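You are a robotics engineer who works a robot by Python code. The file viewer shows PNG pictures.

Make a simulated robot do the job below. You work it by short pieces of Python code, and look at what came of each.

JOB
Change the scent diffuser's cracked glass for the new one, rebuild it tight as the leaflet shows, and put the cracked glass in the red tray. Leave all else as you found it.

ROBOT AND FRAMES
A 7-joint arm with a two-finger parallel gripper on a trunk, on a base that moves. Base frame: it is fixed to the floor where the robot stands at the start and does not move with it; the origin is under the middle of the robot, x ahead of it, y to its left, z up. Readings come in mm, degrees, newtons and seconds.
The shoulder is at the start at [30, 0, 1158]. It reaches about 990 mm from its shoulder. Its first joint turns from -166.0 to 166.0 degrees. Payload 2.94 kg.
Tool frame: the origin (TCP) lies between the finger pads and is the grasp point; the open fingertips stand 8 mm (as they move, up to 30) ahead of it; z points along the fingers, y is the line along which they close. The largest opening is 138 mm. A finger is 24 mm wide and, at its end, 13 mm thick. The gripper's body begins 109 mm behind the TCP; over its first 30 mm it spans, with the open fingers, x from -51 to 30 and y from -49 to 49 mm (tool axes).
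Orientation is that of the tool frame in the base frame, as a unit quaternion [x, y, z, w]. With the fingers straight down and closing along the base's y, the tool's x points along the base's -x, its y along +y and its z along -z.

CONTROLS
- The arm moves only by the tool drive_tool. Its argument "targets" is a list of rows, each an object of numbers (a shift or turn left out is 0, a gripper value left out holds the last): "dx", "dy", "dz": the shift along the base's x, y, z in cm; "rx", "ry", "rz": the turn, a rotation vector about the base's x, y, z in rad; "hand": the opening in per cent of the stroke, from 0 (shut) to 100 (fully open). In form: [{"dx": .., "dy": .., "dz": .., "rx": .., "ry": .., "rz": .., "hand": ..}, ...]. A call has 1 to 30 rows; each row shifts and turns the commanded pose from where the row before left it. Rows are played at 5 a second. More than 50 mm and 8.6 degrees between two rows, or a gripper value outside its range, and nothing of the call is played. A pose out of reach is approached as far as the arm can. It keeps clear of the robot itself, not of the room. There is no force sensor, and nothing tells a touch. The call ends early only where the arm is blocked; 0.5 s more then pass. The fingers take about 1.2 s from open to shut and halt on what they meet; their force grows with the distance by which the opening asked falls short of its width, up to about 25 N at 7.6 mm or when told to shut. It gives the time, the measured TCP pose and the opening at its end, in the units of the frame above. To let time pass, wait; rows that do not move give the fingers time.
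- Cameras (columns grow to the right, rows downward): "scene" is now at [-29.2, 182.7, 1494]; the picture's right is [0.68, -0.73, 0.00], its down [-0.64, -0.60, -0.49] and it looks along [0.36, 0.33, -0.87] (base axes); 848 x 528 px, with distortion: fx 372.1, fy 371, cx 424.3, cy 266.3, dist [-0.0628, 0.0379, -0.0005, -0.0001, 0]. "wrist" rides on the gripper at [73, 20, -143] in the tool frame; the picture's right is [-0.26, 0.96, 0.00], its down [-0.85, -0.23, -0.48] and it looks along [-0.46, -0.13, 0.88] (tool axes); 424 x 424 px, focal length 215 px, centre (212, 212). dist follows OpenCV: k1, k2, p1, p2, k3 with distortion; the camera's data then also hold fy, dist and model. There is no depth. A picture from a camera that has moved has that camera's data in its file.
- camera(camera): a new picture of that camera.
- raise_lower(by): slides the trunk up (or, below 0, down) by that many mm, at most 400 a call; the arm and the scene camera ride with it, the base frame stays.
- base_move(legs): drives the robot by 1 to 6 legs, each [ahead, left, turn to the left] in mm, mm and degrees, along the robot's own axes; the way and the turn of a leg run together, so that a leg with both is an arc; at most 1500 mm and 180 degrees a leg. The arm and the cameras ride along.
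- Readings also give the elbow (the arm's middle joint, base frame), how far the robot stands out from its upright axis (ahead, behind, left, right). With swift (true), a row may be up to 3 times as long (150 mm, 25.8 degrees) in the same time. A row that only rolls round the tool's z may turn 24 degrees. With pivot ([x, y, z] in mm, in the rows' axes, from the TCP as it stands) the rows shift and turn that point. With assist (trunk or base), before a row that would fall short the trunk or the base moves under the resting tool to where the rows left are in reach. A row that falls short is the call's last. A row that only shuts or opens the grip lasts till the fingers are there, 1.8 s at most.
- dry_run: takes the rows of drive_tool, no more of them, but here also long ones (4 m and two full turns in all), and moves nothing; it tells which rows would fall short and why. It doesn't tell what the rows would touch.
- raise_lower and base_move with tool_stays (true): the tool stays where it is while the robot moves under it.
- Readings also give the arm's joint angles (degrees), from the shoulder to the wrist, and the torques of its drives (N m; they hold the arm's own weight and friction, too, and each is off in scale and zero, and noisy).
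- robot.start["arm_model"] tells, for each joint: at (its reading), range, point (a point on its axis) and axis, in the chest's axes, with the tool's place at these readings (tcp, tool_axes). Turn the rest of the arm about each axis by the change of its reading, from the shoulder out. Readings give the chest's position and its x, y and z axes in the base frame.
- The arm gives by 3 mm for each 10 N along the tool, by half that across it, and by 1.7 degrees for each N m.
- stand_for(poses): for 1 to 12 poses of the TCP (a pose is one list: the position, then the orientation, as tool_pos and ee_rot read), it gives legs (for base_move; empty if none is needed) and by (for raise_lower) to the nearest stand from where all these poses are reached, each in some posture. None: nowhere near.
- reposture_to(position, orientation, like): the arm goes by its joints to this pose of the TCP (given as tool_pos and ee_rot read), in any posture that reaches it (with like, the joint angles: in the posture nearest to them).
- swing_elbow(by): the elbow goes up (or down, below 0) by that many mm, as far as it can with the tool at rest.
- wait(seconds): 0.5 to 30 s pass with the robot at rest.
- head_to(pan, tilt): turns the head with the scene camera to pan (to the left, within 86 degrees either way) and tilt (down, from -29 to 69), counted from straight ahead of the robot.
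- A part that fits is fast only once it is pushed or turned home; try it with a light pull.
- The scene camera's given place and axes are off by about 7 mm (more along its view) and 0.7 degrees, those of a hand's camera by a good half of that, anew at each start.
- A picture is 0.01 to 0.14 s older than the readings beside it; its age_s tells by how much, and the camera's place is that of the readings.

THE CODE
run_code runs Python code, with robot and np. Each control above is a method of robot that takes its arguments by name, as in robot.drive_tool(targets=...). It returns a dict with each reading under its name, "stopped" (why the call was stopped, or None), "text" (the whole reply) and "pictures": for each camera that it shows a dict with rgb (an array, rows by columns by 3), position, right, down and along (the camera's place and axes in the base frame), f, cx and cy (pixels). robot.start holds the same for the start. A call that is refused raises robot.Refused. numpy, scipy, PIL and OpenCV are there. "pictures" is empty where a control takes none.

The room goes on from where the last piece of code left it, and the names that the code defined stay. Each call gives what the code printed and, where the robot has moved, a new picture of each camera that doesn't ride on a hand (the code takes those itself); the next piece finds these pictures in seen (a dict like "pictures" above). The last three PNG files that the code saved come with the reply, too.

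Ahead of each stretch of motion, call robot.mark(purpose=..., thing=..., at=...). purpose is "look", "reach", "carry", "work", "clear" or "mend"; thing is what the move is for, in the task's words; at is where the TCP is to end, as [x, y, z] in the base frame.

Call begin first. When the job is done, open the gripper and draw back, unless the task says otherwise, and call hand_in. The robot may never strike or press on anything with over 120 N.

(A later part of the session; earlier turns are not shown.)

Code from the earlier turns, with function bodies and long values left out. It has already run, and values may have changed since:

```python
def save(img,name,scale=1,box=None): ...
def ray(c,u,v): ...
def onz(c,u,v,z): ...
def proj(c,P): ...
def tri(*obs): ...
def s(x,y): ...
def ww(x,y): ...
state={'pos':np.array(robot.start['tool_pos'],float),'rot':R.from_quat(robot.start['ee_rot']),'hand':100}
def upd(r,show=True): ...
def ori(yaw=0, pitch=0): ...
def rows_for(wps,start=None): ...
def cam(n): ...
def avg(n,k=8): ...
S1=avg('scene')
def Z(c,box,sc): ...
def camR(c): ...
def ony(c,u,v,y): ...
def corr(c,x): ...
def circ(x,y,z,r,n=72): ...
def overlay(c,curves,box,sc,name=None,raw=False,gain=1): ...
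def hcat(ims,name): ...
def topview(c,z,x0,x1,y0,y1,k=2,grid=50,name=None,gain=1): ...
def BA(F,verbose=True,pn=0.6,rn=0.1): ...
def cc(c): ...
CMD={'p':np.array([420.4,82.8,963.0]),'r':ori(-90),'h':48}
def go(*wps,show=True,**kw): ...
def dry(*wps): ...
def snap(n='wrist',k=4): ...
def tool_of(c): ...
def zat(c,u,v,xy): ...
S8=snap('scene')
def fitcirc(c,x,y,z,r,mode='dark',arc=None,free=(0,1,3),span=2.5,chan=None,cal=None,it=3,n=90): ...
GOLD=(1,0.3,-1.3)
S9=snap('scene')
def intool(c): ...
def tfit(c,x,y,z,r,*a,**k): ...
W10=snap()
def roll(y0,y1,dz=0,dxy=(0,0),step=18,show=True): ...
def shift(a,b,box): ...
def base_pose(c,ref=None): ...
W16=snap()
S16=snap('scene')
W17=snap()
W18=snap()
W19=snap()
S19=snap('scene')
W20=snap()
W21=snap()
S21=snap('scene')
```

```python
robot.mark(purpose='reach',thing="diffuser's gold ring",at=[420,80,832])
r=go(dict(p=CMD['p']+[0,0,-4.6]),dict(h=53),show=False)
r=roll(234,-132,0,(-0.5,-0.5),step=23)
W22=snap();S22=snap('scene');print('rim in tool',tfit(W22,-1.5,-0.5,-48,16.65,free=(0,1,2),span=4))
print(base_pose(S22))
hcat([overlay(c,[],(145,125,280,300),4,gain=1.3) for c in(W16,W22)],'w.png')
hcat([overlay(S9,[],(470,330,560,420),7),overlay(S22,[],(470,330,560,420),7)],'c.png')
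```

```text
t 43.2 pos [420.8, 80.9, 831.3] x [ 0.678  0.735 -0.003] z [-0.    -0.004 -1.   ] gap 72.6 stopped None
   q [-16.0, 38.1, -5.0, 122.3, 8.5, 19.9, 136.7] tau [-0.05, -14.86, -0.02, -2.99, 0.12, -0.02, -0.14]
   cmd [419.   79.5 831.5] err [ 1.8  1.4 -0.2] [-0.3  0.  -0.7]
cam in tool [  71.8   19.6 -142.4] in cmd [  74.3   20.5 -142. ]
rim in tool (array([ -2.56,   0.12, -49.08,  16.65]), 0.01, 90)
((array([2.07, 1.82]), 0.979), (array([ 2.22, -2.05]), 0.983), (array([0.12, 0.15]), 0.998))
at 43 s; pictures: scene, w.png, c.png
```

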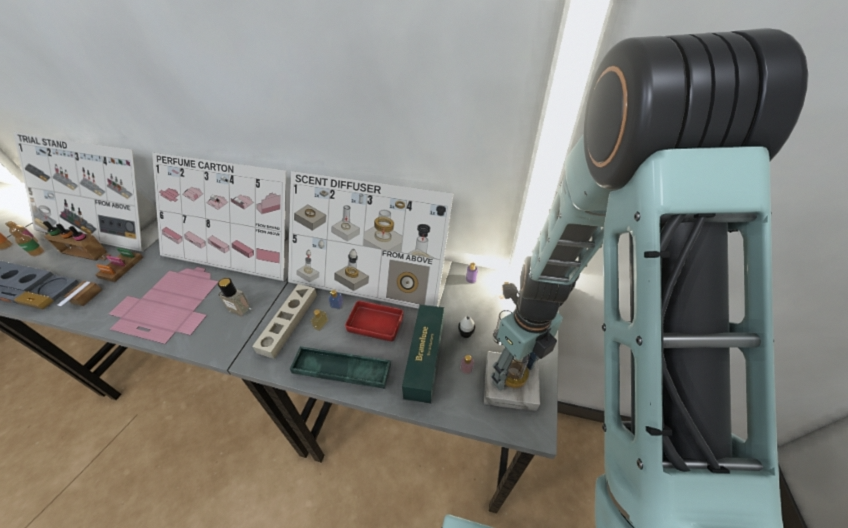

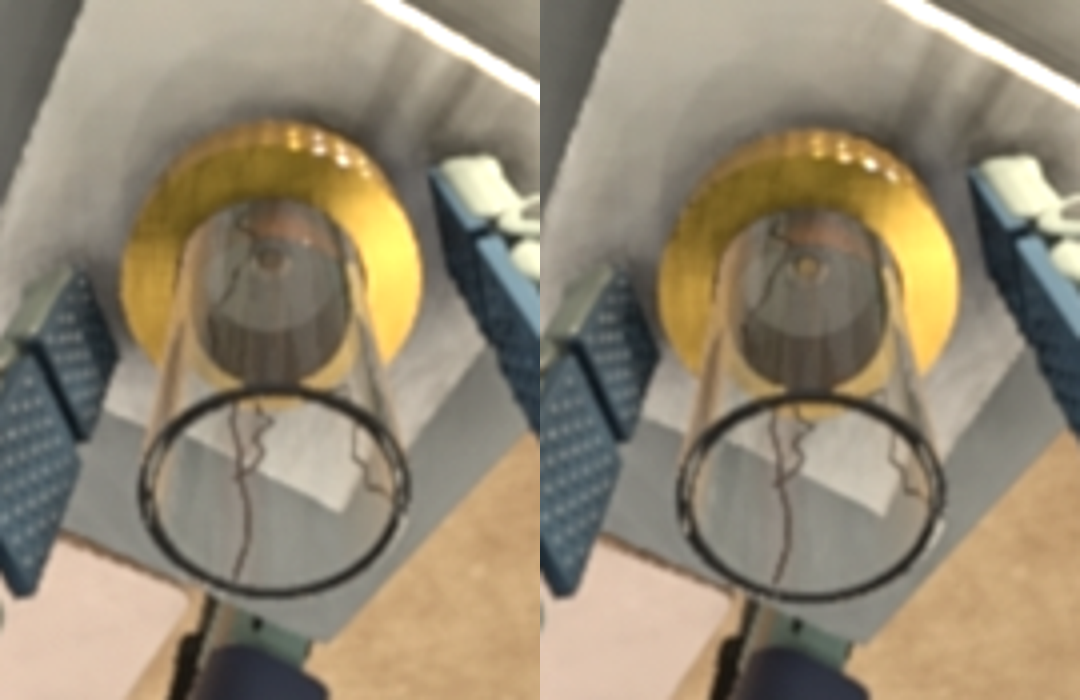

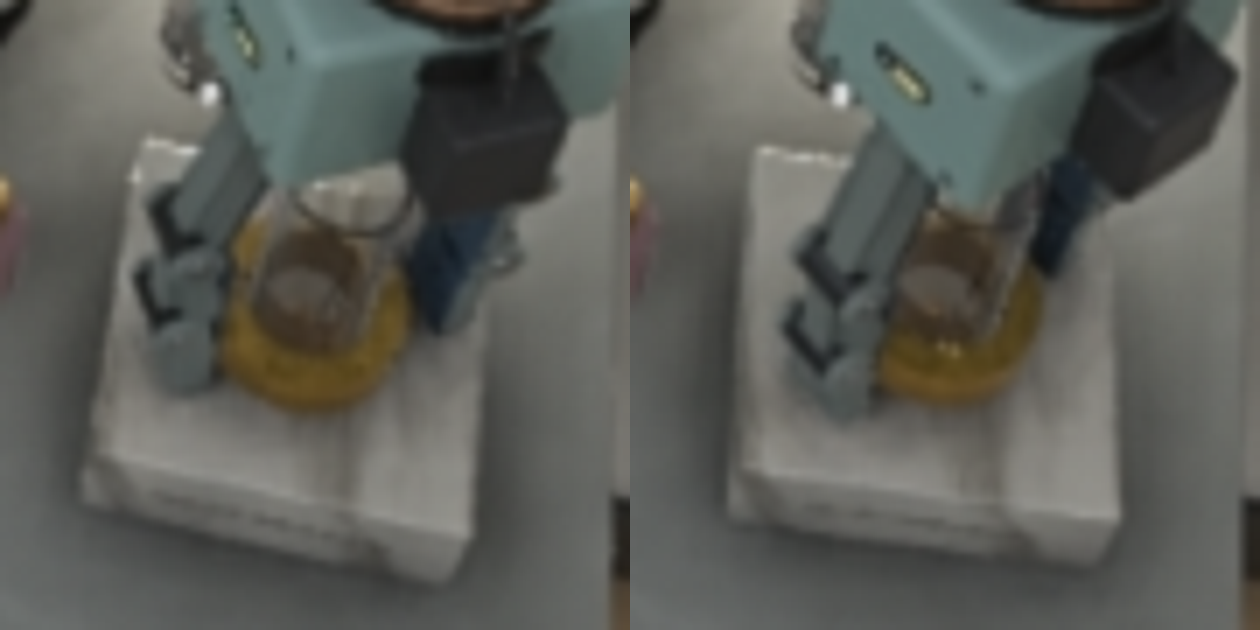

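```python
r=go(dict(p=CMD['p']+[-0.7,-0.8,0.5],h=46),dict(h=30),show=False)
W23=snap();z0=tfit(W23,-1.5,-0.5,-48.5,16.65,free=(0,1,2),span=3);print('rim in tool',z0)
robot.mark(purpose='work',thing="diffuser's gold ring",at=[420,80,836])
r=roll(-132,-32,2.4,step=20)
W24=snap();z1=tfit(W24,-1.5,-0.5,-47.5,16.65,free=(0,1,2),span=3);print('rim in tool',z1)
if z1[0][2]-z0[0][2]<1.3:
    r=roll(-32,68,0.8,step=20)
    W24=snap();z1=tfit(W24,-1.5,-0.5,-47,16.65,free=(0,1,2),span=3);print('rim in tool',z1)
S24=snap('scene');print(base_pose(S24))
hcat([overlay(c,[],(165,145,260,285),5,gain=1.3) for c in(W23,W24)],'w.png')
```

```text
cam in tool [  71.7   20.3 -143.3] in cmd [  75.2   20.4 -142.2]
rim in tool (array([ -1.38,  -0.41, -48.36,  16.65]), 0.13, 90)
t 45.4 pos [421.3, 80.8, 831.9] x [-0.853  0.522 -0.005] z [ 0.006  0.    -1.   ] gap 58.8 stopped None
   q [3.9, 39.1, 17.7, 122.6, -30.8, 22.2, 70.4] tau [0.81, -16.39, 0.95, -2.25, 0.0, 0.6, -0.05]
   cmd [418.3  78.7 834.4] err [ 3.   2.1 -2.5] [ 0.  -0.4  0.5]
cam in tool [  71.7   20.1 -142.8] in cmd [  71.2   22.2 -140. ]
rim in tool (array([ -0.81,  -0.24, -48.44,  16.65]), 0.15, 89)
t 46.8 pos [418.9, 78.3, 832.2] x [-0.371 -0.929  0.002] z [-0.002 -0.001 -1.   ] gap 58.8 stopped None
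   q [22.1, 45.6, 39.0, 122.6, -56.9, 32.4, -8.3] tau [0.54, -17.13, 5.82, -5.04, -0.12, -0.25, -0.14]
   cmd [418.3  78.7 835.2] err [ 0.6 -0.4 -3. ] [-0.1  0.1  0.2]
cam in tool [  71.8   20.2 -143.9] in cmd [  71.7   19.  -141. ]
rim in tool (array([ -1.06,  -0.24, -47.43,  16.65]), 0.15, 90)
((array([3.01, 3.1 ]), 0.979), (array([ 3.92, -0.77]), 0.975), (array([-0.19, -0.01]), 0.995))
at 47 s; pictures: scene, w.png
```

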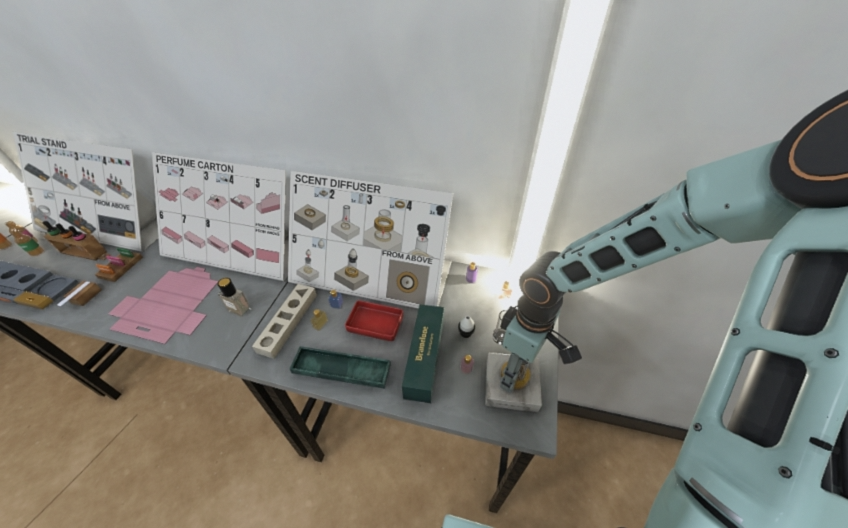

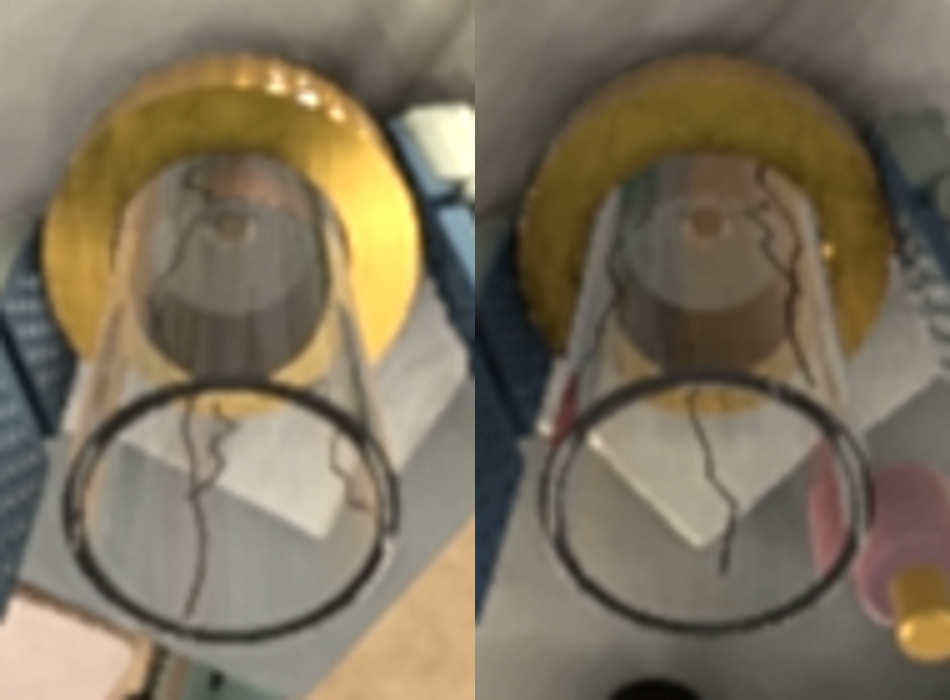

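```python
r=roll(68,234,0.8,(0.5,0.8),step=21)
W25=snap();z1=tfit(W25,-1.3,-0.3,-46,16.65,free=(0,1,2),span=4);print('rim in tool',z1)
S25=snap('scene');print(base_pose(S25))
hcat([overlay(c,[],(165,145,260,285),5,gain=1.3) for c in(W23,W25)],'w.png')
hcat([overlay(S9,[],(470,330,560,420),7),overlay(S25,[],(470,330,560,420),7)],'c.png')
```

```text
t 48.8 pos [421.6, 80.1, 834.6] x [ 0.588  0.809 -0.007] z [ 0.    -0.009 -1.   ] gap 58.8 stopped None
   q [37.8, 61.1, 61.1, 122.2, -76.8, 52.5, -161.7] tau [-0.88, -13.49, 8.02, -1.43, 0.17, -0.82, -0.12]
   cmd [418.8  79.5 836. ] err [ 2.8  0.6 -1.4] [-0.5 -0.   0. ]
cam in tool [  73.5   19.6 -143.3] in cmd [  76.6   20.7 -141.5]
rim in tool (array([ -2.49,   0.57, -44.24,  16.65]), 0.02, 90)
((array([3.56, 2.41]), 0.977), (array([ 4.32, -3.29]), 0.976), (array([-0.16, -0.05]), 0.996))
at 49 s; pictures: scene, w.png, c.png
```

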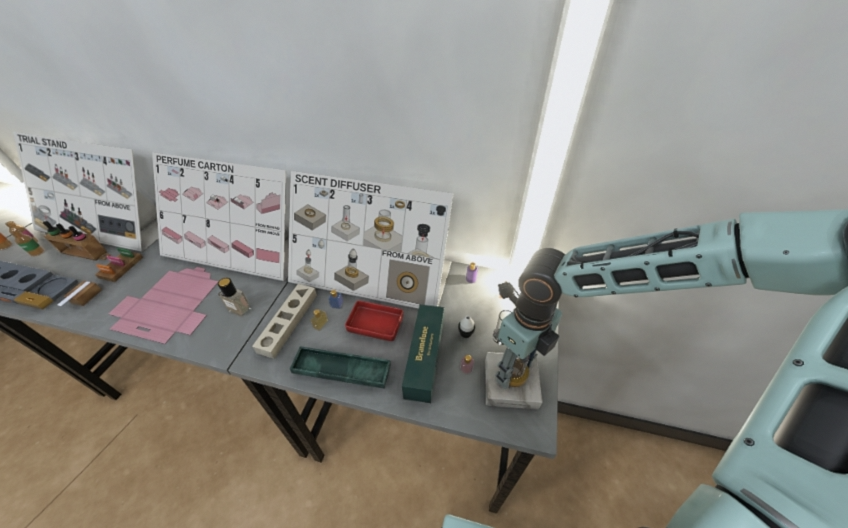

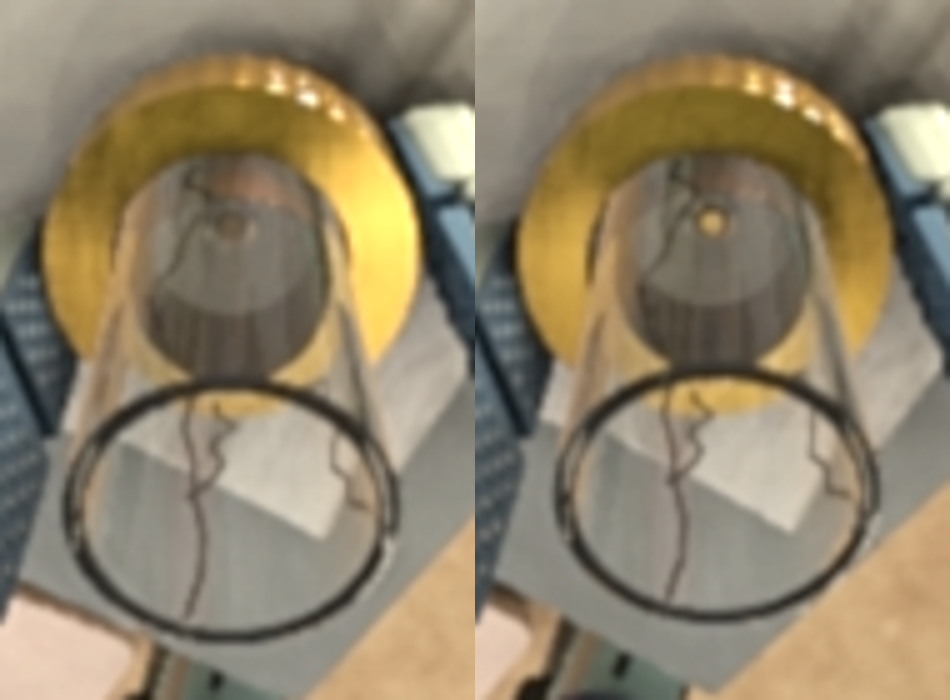

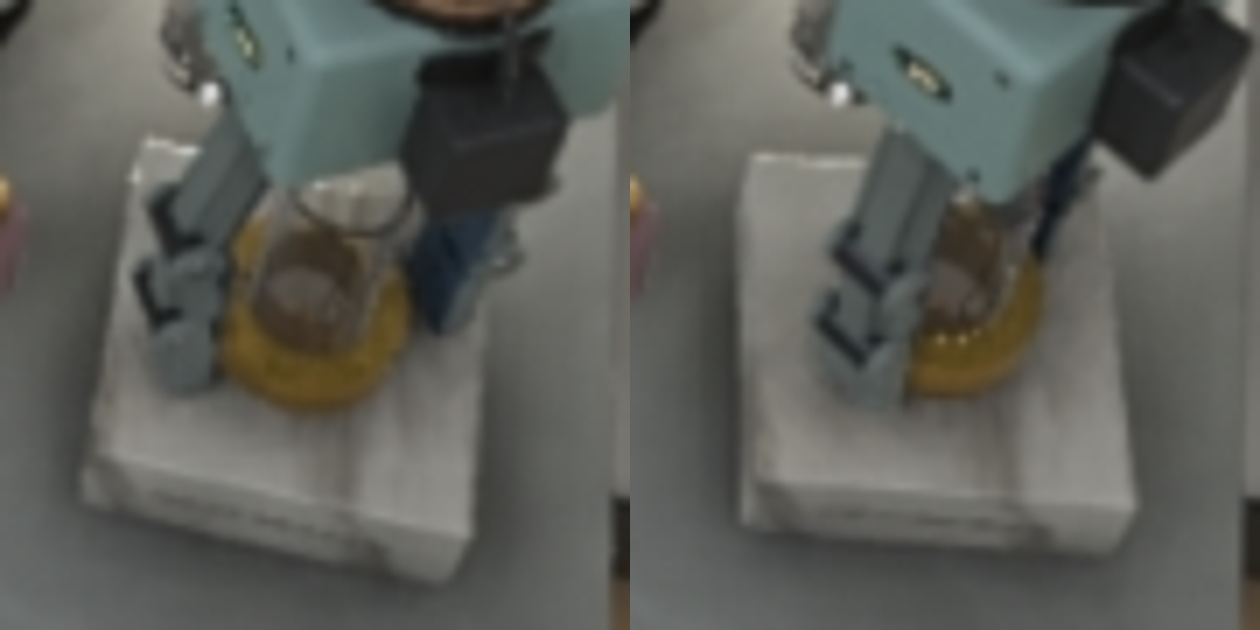

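```python
robot.mark(purpose='carry',thing="diffuser's gold ring",at=[350,190,793])
r=go(dict(p=CMD['p']+[0.3,-0.8,30],v=10))
W26=snap();z1=tfit(W26,-1.3,-0.3,-15,16.65,free=(0,1,2),span=4);print('rim in tool',z1)
S26=snap('scene')
hcat([overlay(c,[],(145,125,280,300),4,gain=1.3) for c in(W25,W26)],'w.png')
overlay(S26,[],(470,320,560,420),9,'c.png')
```

```text
t 49.9 pos [422.2, 78.4, 867.7] x [ 0.589  0.808 -0.005] z [ 0.001 -0.006 -1.   ] gap 58.8 stopped None
   q [40.1, 57.9, 64.8, 122.8, -72.0, 54.1, -164.4] tau [0.0, -13.54, 7.5, -2.26, 0.17, 0.02, -0.12]
   cmd [419.1  78.7 866. ] err [ 3.1 -0.3  1.7] [-0.4 -0.1 -0.1]
cam in tool [  72.5   18.7 -140.2] in cmd [  74.7   20.9 -141.7]
rim in tool (array([ -0.97,  -0.37, -13.59,  16.65]), 0.02, 81)
at 50 s; pictures: scene, w.png, c.png
```

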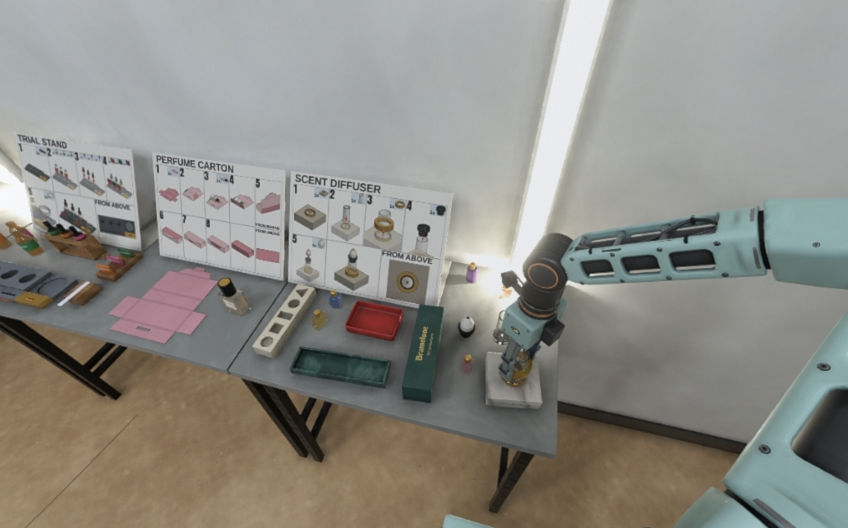

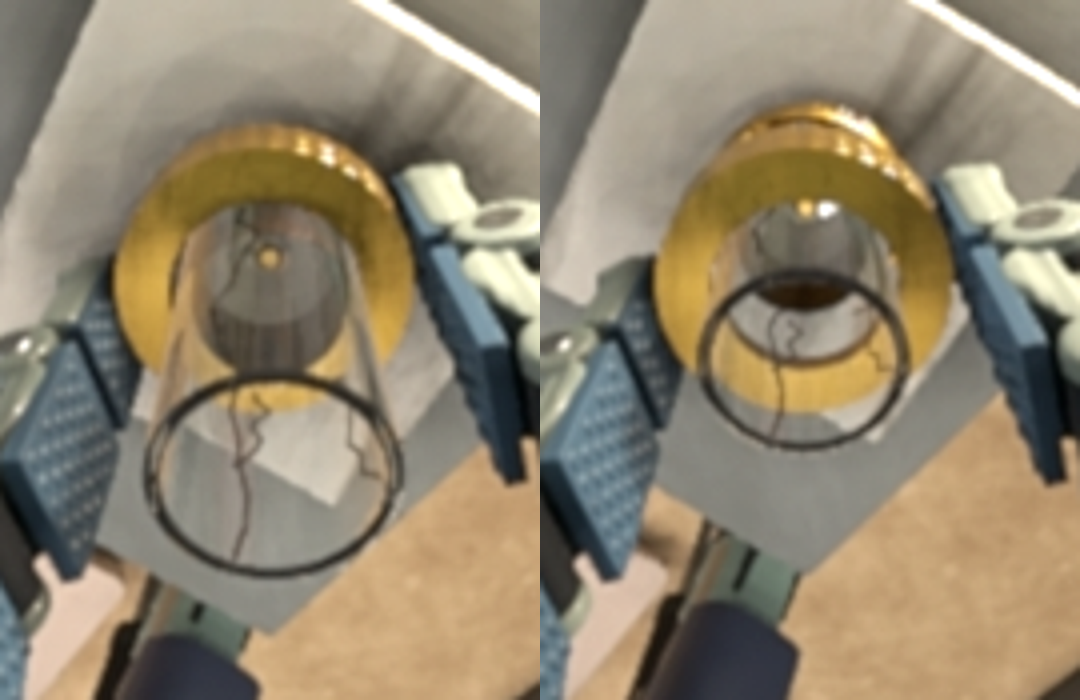

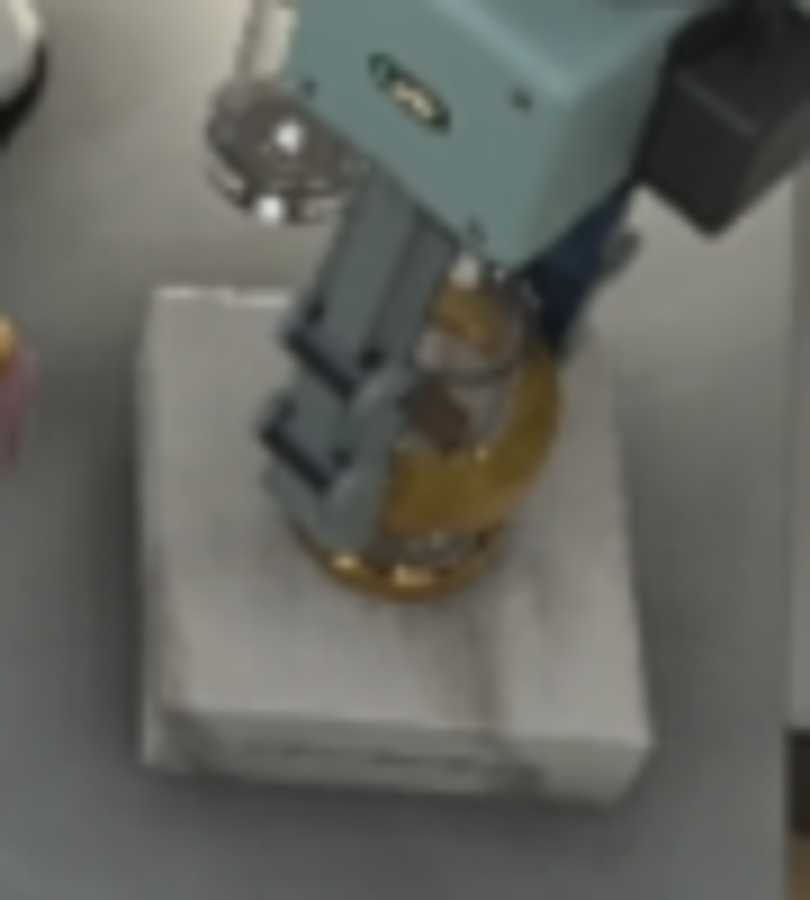

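```python
p=CMD['p']
wps=[dict(p=[p[0],p[1],925],v=20),dict(p=[400,110,930],r=ori(205),w=8.4),dict(p=[365,165,905],r=ori(150),w=8.4),dict(p=[350,190,850],r=ori(100),w=8.4),dict(p=[350,190,810],r=ori(90),v=20)]
dry(*wps)
r=go(*wps)
W27=snap();S27=snap('scene')
save(W27['rgb'],'w.png',2.5)
overlay(S27,[],(420,310,560,430),8,'c.png')
```

```text
every row is in reach
t 54.8 pos [353.2, 189.6, 808.9] x [ 0.001 -1.    -0.004] z [-0.004  0.004 -1.   ] gap 58.8 stopped None
   q [-4.4, 44.4, 29.0, 126.2, -57.0, 23.5, -9.3] tau [-0.32, -14.0, 3.34, -2.19, 0.16, 0.05, -0.15]
   cmd [350. 190. 810.] err [ 3.2 -0.4 -1.1] [0.2 0.2 0.1]
cam in tool [  71.    20.4 -143.5] in cmd [  72.    16.5 -142.2]
at 55 s; pictures: scene, w.png, c.png
```

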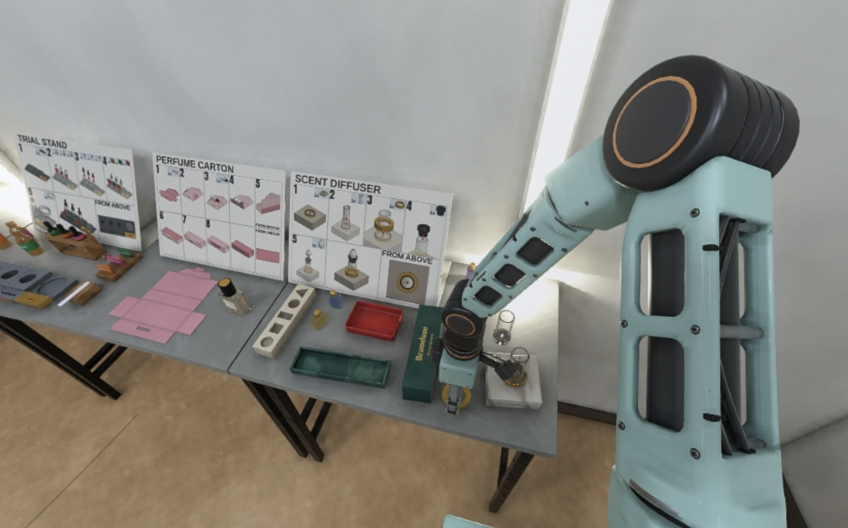

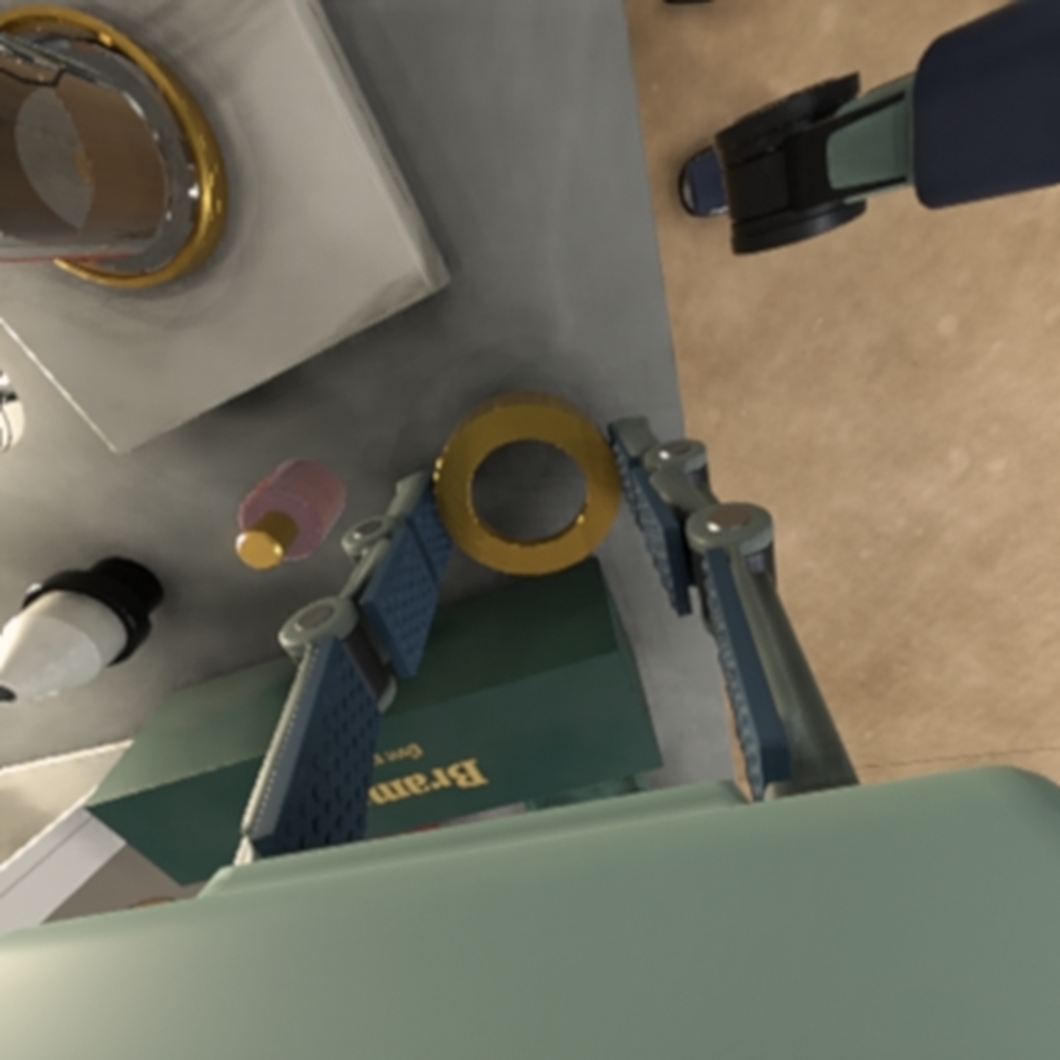

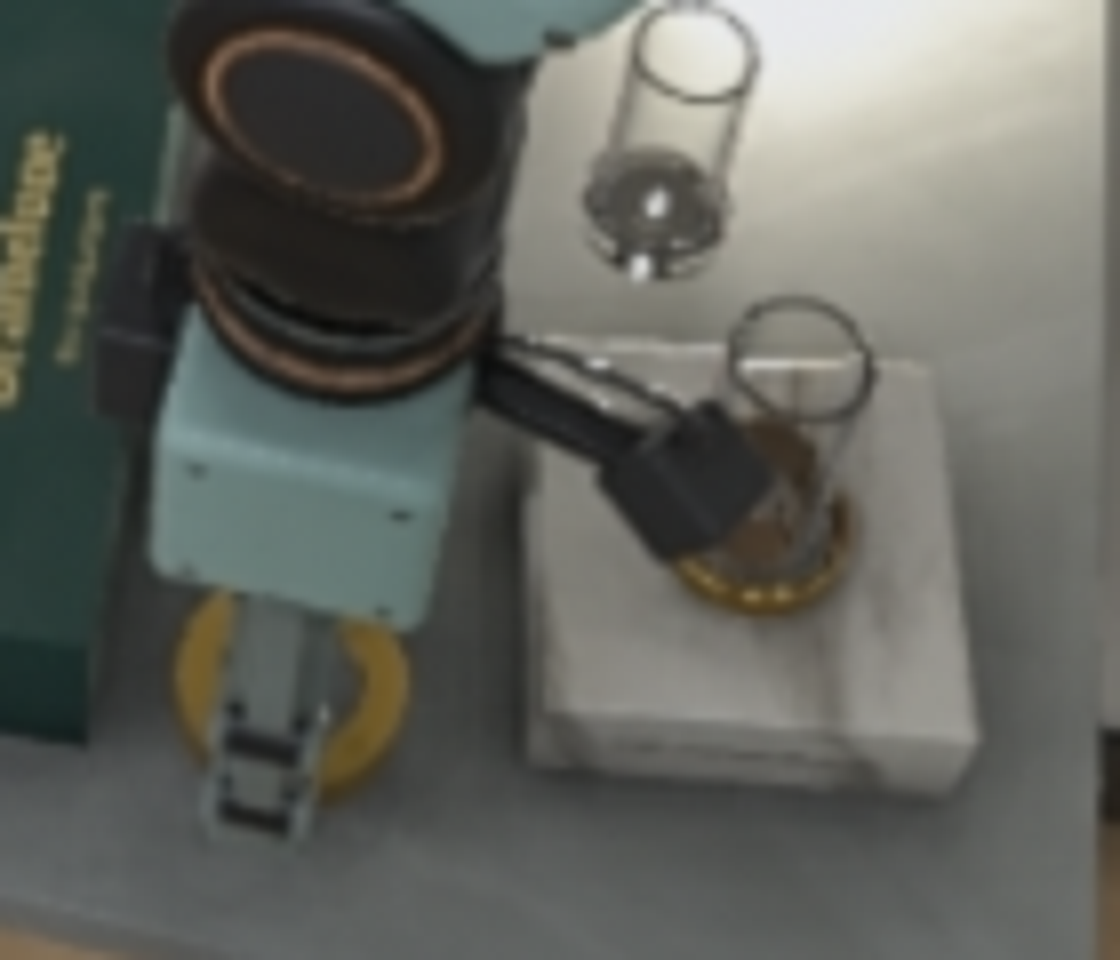

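```python
print('ring hole in tool',tfit(W27,-1.3,-0.3,16,18.7,'up',chan=GOLD,span=3),'outer far half',tfit(W27,-1.3,-0.3,16,29.3,'down',chan=GOLD,span=3,arc=[(110,250)],free=(0,1)))
r=go(dict(p=[350,190,796],v=14),dict(p=[350,190,791],v=4))
W28=snap()
print('ring hole in tool',tfit(W28,-1.3,-0.3,16,18.7,'up',chan=GOLD,span=3))
hcat([overlay(c,[],(145,125,280,260),4,gain=1.3) for c in(W27,W28)],'w.png')
```

```text
ring hole in tool (array([-0.72,  0.12, 16.  , 18.16]), 0.16, 90) outer far half (array([-1.6 , -0.57, 16.  , 29.3 ]), 0.15, 35)
t 55.8 pos [353.0, 190.7, 790.3] x [ 0.006 -1.    -0.004] z [-0.004  0.004 -1.   ] gap 58.8 stopped None
   q [-7.3, 46.8, 25.6, 125.2, -59.8, 21.1, -6.7] tau [0.3, -13.93, 3.21, -1.64, 0.19, 0.05, -0.1]
   cmd [350. 190. 791.] err [ 3.   0.7 -0.7] [0.2 0.2 0.3]
cam in tool [  72.2   20.  -141.5] in cmd [  72.2   16.  -140.6]
ring hole in tool (array([-0.91, -0.12, 16.  , 18.21]), 0.16, 90)
at 56 s; pictures: scene, w.png
```

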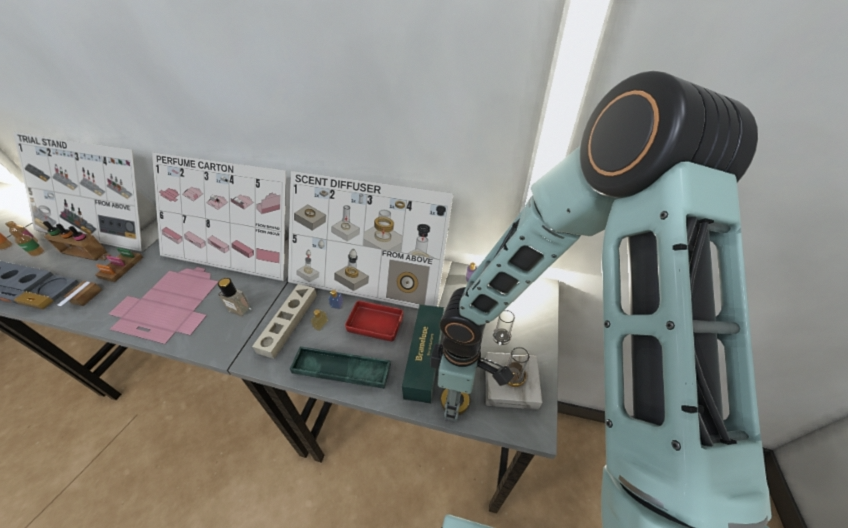

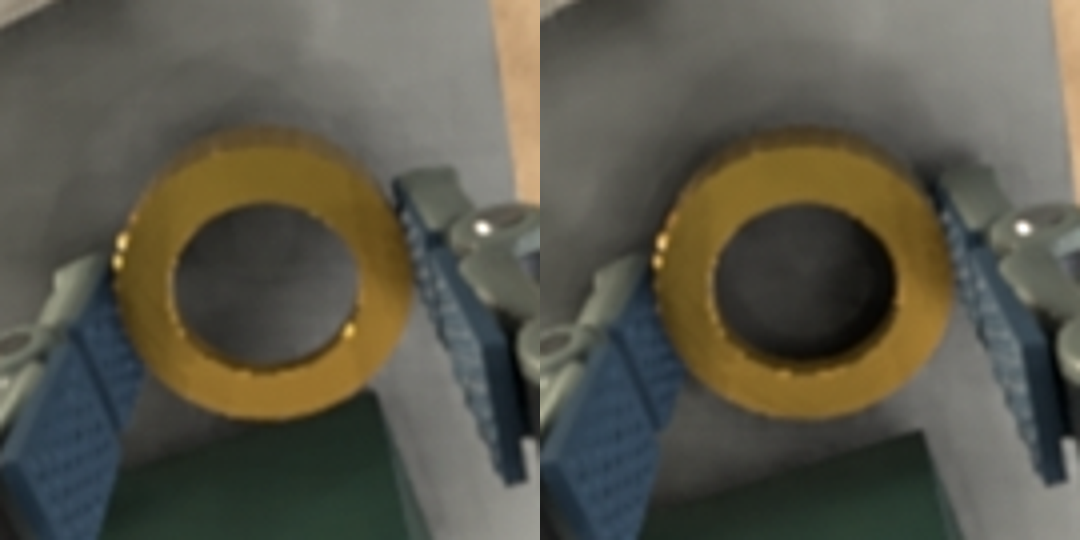

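```python
print(fitcirc(S27,420,78,880,16.65,free=(0,1)),fitcirc(S8,420,81,880,16.65,free=(0,1)))
r=go(dict(p=[350,190,789.5]))
RING_CMD=CMD['p'].copy()
robot.mark(purpose='clear',thing="diffuser's gold ring",at=[350,190,860])
r=go(dict(h=53),dict(p=[350,190,850],v=30),show=False)
robot.mark(purpose='reach',thing="cracked glass",at=[420,77,866])
r=go(dict(p=[365,160,910],h=48),dict(p=[395,112,930],h=44),dict(p=[418,77,922],h=42))
W29=snap();S29=snap('scene')
f=fitcirc(W29,420,77,880,16.65,free=(0,1),span=4);print('rim in base',f)
print('rim in tool',tfit(W29,0,0,42,16.65,free=(0,1),span=4),tfit(W29,0,0,42,16.65,free=(0,1,2),span=4))
overlay(W29,[circ(*f[0])],(110,80,320,290),5,'w.png')
overlay(S29,[],(420,310,560,430),8,'c.png')
```

```text
(array([423.02,  79.72, 880.  ,  16.65]), 0.24, 86) (array([419.3 ,  81.33, 880.  ,  16.65]), 0.24, 86)
t 56.2 pos [353.1, 190.7, 789.8] x [ 0.006 -1.    -0.004] z [-0.004  0.004 -1.   ] gap 58.8 stopped None
   q [-7.3, 46.9, 25.6, 125.2, -59.8, 21.1, -6.7] tau [-0.34, -14.25, 2.75, -1.99, 0.04, -0.1, -0.08]
   cmd [350.  190.  789.5] err [3.1 0.7 0.3] [0.2 0.2 0.3]
t 59.6 pos [420.9, 77.0, 921.5] x [-0.003 -1.    -0.003] z [-0.006  0.003 -1.   ] gap 58.0 stopped None
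   q [29.3, 33.9, 48.0, 122.6, -39.2, 40.4, -44.7] tau [0.18, -11.63, 3.99, -3.98, 0.19, -0.13, -0.12]
   cmd [418.  77. 922.] err [ 2.9  0.  -0.5] [ 0.2  0.3 -0.2]
cam in tool [  73.    19.1 -143.4] in cmd [  73.4   15.6 -142.8]
rim in base (array([423.21,  81.87, 880.  ,  16.65]), 0.02, 80)
rim in tool (array([-4.59, -2.3 , 42.  , 16.65]), 0.01, 80) (array([-4.71, -2.34, 42.35, 16.65]), 0.01, 80)
at 60 s; pictures: scene, w.png, c.png
```

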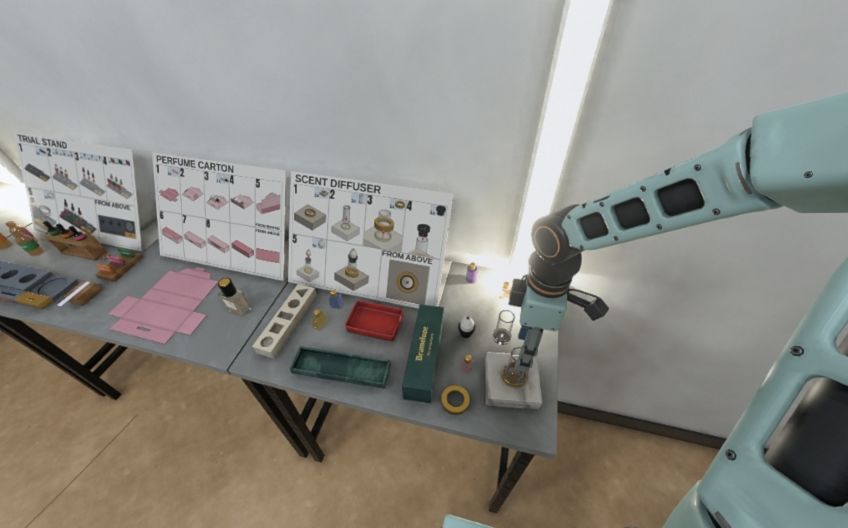

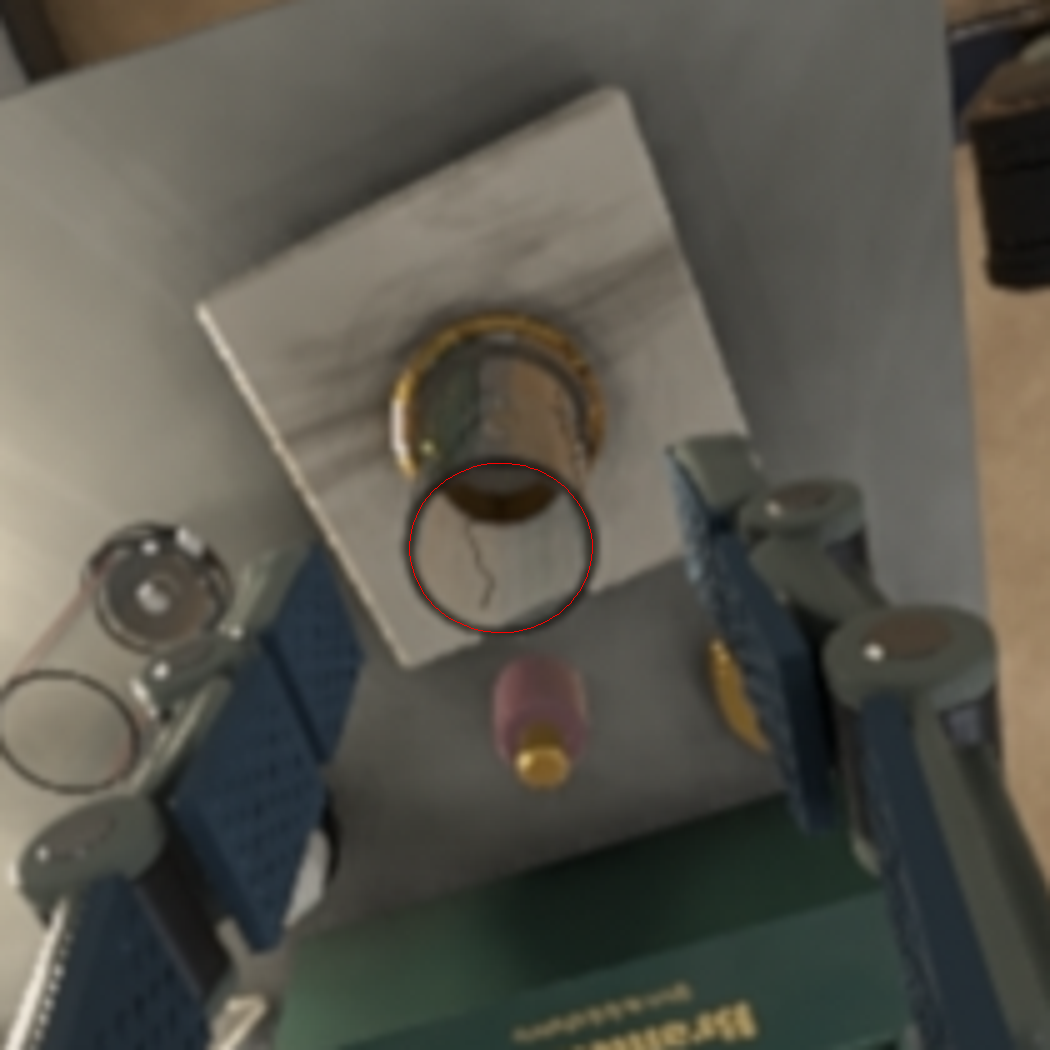

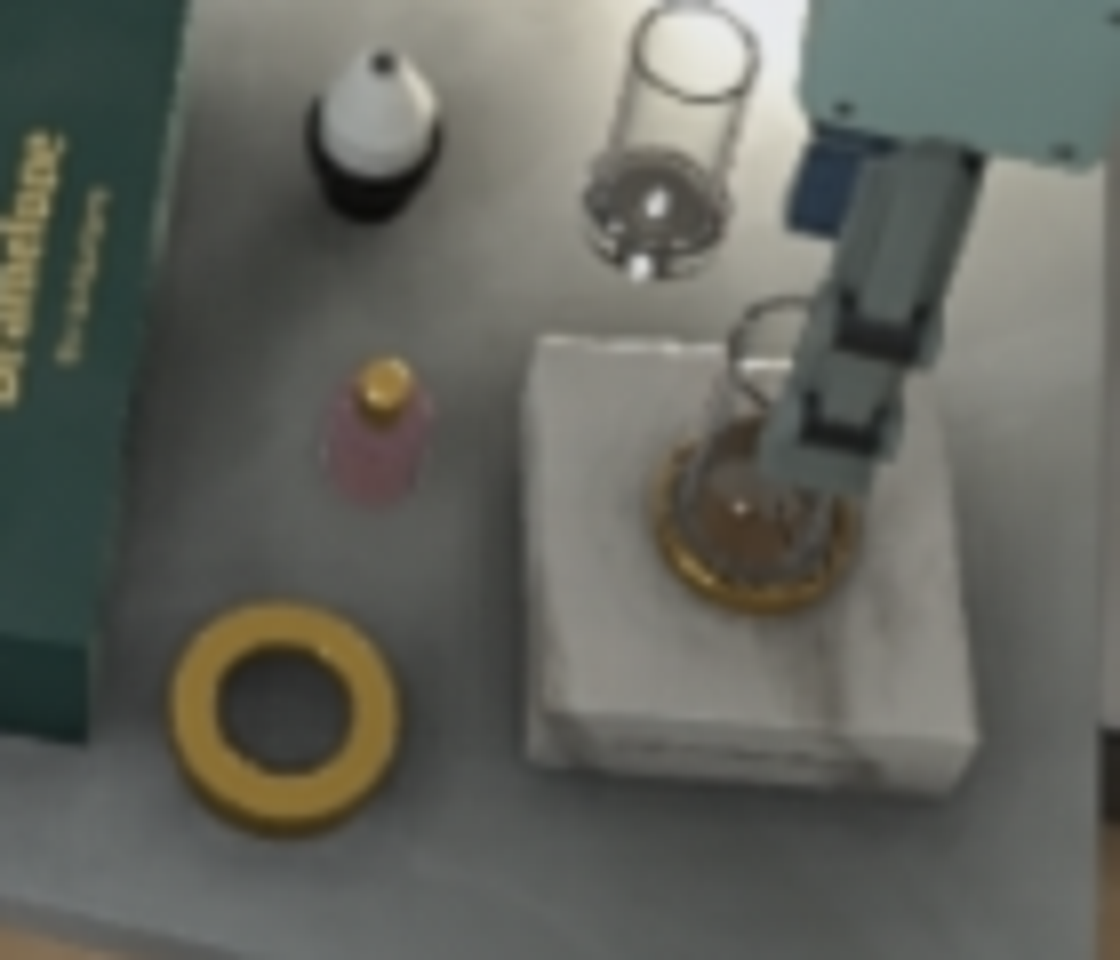

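```python
r=go(dict(p=[420.3,79.8,900],v=25),dict(p=[420.3,79.8,866],h=34,v=20))
W30=snap();f=tfit(W30,-2,-0.4,-14,16.65,free=(0,1,2),span=4);print('rim in tool',f)
if abs(f[0][1]+0.4)<2.0 and abs(f[0][0]+2)<3:
    r=go(dict(h=22.5),dict(n=1))
    W31=snap();f=tfit(W31,-2,-0.4,-14,16.65,free=(0,1,2),span=4);print('rim in tool',f)
    hcat([overlay(c,[],(145,125,280,270),4,gain=1.3) for c in(W30,W31)],'w.png')
else: overlay(W30,[],(145,125,280,270),4,'w.png',gain=1.3)
# red tray from the scene picture
for z in(761,785): print(z,[onz(cc(S1),u,v,z).round(0).tolist() for u,v in((356,299.5),(403.5,309),(392,337),(346,324))])
overlay(S1,[],(335,290,415,350),12,'c.png')
```

```text
t 60.7 pos [422.1, 80.5, 864.2] x [-0.003 -1.    -0.006] z [ 0.     0.006 -1.   ] gap 47.1 stopped None
   q [22.1, 40.3, 39.2, 122.6, -47.3, 33.3, -38.0] tau [-0.27, -13.44, 3.47, -2.81, 0.03, -0.15, -0.06]
   cmd [420.3  79.8 866. ] err [ 1.8  0.7 -1.8] [ 0.3 -0.  -0.2]
cam in tool [  73.3   19.6 -141.3] in cmd [  73.3   18.  -139.1]
rim in tool (array([ -3.33,   0.21, -15.54,  16.65]), 0.0, 82)
t 61.8 pos [422.3, 80.5, 864.4] x [-0.    -1.    -0.004] z [-0.001  0.004 -1.   ] gap 35.5 stopped None
   q [22.1, 40.4, 39.3, 122.5, -47.2, 33.5, -38.1] tau [-0.34, -13.95, 3.63, -3.23, 0.01, -0.36, -0.05]
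   cmd [420.3  79.8 866. ] err [ 2.   0.7 -1.6] [0.2 0.1 0. ]
cam in tool [  74.3   19.1 -142.1] in cmd [  74.2   16.9 -140.2]
rim in tool (array([ -3.22,  -0.49, -15.24,  16.65]), 0.01, 71)
761 [[565.0, 499.0, 761.0], [565.0, 368.0, 761.0], [476.0, 370.0, 761.0], [484.0, 493.0, 761.0]]
785 [[547.0, 488.0, 785.0], [547.0, 361.0, 785.0], [461.0, 363.0, 785.0], [469.0, 482.0, 785.0]]
at 62 s; pictures: scene, w.png, c.png
```

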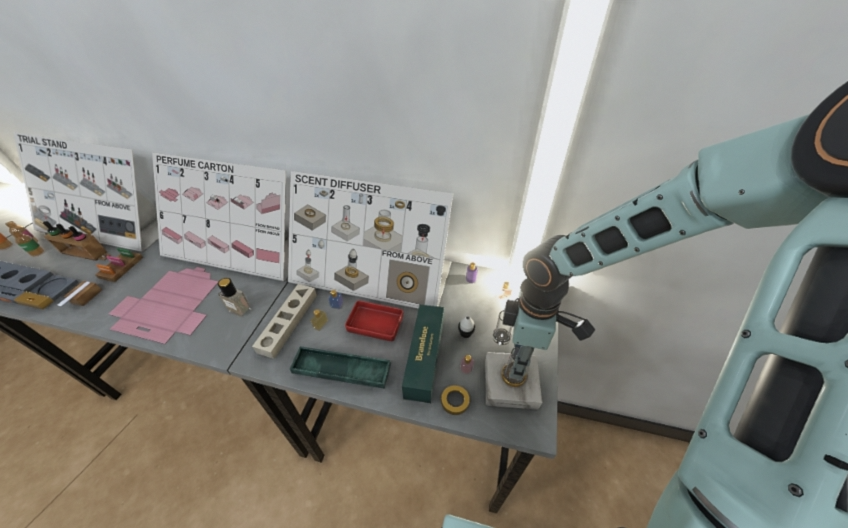

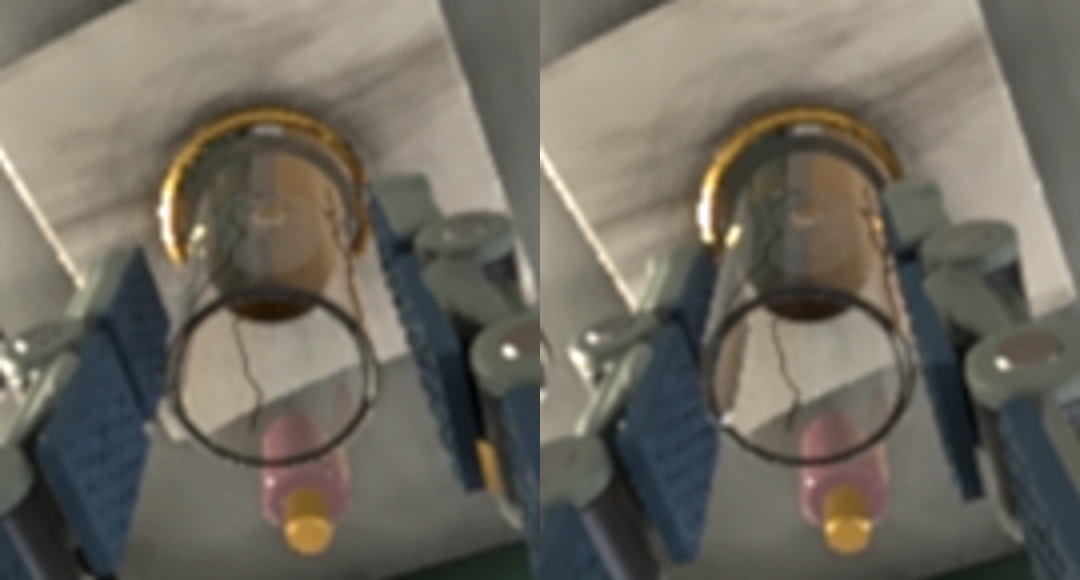

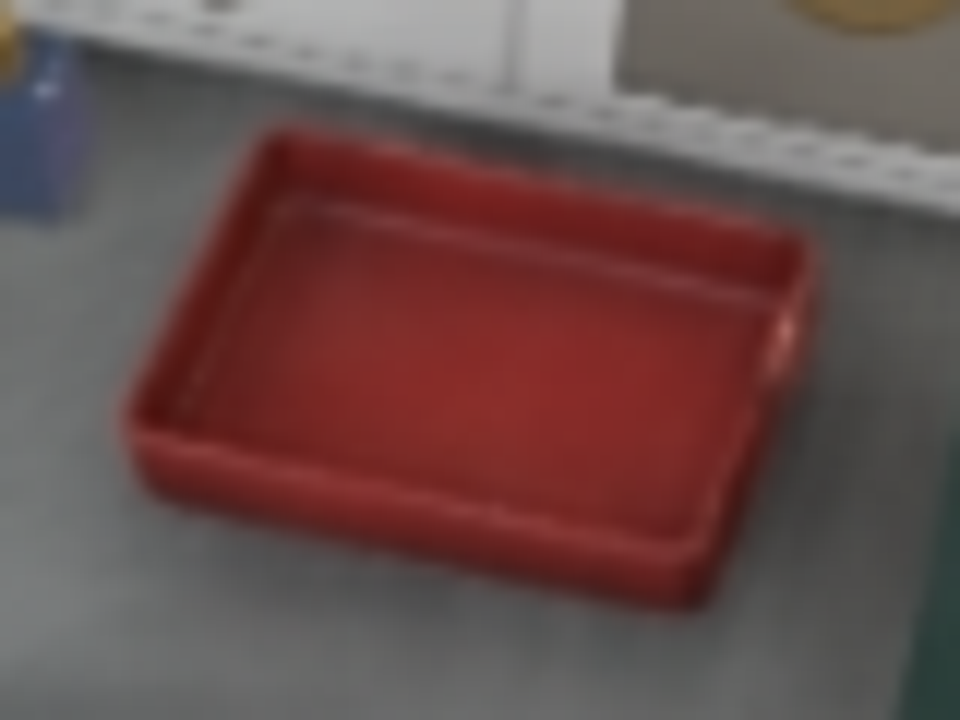

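```python
GLASS_CMD=CMD['p'].copy()
robot.mark(purpose='carry',thing="cracked glass",at=[505,422,831])
r=go(dict(p=CMD['p']+[0,0,8],v=4),dict(p=CMD['p']+[0,0,34],v=14))
W32=snap();f=tfit(W32,-3,-0.4,-15,16.65,free=(0,1,2),span=4);print('rim in tool',f)
S32=snap('scene');print(base_pose(S27),base_pose(S32))
ok=abs(f[0][2]+15.2)<2 and abs(base_pose(S32)[1][0][1]-base_pose(S27)[1][0][1])<2
if ok:
    r=go(dict(p=[425,110,922]),dict(p=[470,280,925],v=45),dict(p=[497,390,915]),dict(p=[503,421,885]),dict(p=[503,422,852],v=20))
    W33=snap();S33=snap('scene')
    save(W33['rgb'],'w2.png',2.5)
    overlay(S33,[],(320,260,560,430),5,'c.png')
overlay(W32,[],(145,105,280,270),5,'w.png',gain=1.3)
```

```text
t 63.0 pos [423.9, 82.1, 899.0] x [-0.001 -1.    -0.006] z [ 0.     0.006 -1.   ] gap 35.5 stopped None
   q [25.6, 36.5, 44.0, 122.4, -42.1, 37.3, -42.0] tau [-0.45, -12.64, 3.58, -4.02, 0.03, -0.03, -0.04]
   cmd [420.3  79.8 900. ] err [ 3.6  2.3 -1. ] [ 0.3 -0.  -0.1]
cam in tool [  73.8   19.  -142.3] in cmd [  72.3   15.5 -140.9]
rim in tool (array([ -6.05,  -0.65, -13.05,  16.65]), 0.2, 74)
((array([4.08, 2.88]), 0.976), (array([ 4.21, -3.44]), 0.975), (array([0.49, 0.24]), 0.955)) ((array([3.56, 2.43]), 0.982), (array([ 4.32, -3.41]), 0.969), (array([0.04, 0.02]), 0.965))
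at 63 s; pictures: scene, w.png
```

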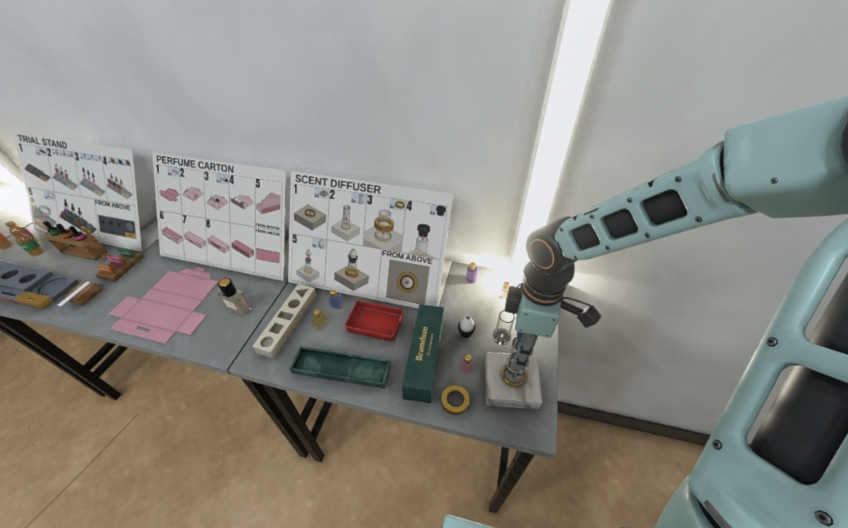

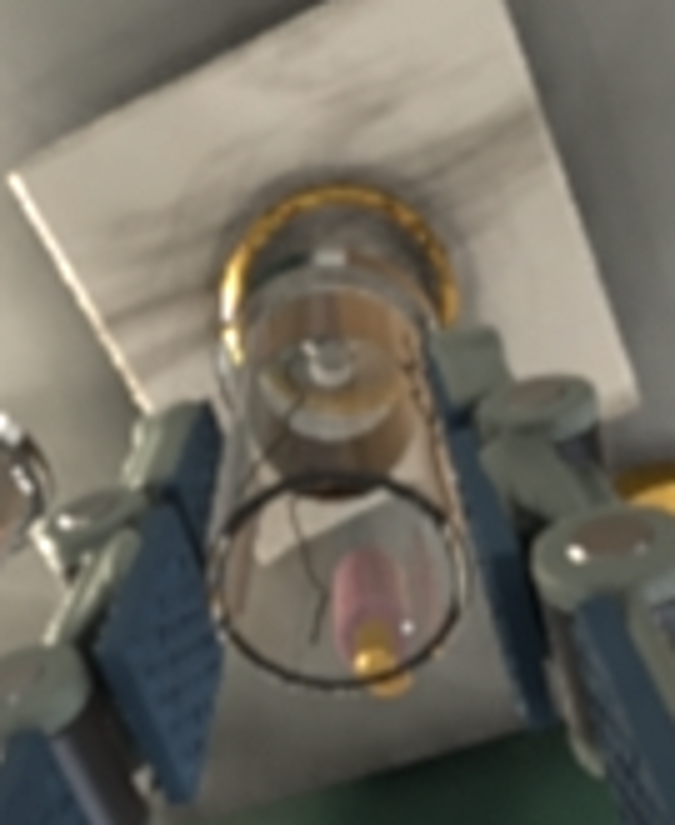

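```python
for c in(W31,W32):
    f=tfit(c,-4,-0.4,-15,16.65,free=(0,1,2),span=2.5,it=5);print(f)
def tover(c,curves,box,sc,gain=1.3): return overlay(intool(c),curves,box,sc,raw=True,gain=gain)
cur=[circ(-3.2,-0.5,-15.2,16.65),circ(-3.2,-0.5,66.8,22),circ(-3.2,-0.5,60,22)]
hcat([tover(c,cur,(165,130,260,255),7) for c in(W31,W32)],'w.png')
```

```text
(array([ -3.31,  -0.47, -15.09,  16.65]), 0.11, 69)
(array([ -6.1 ,  -0.65, -12.97,  16.65]), 0.11, 79)
at 63 s; pictures: w.png
```

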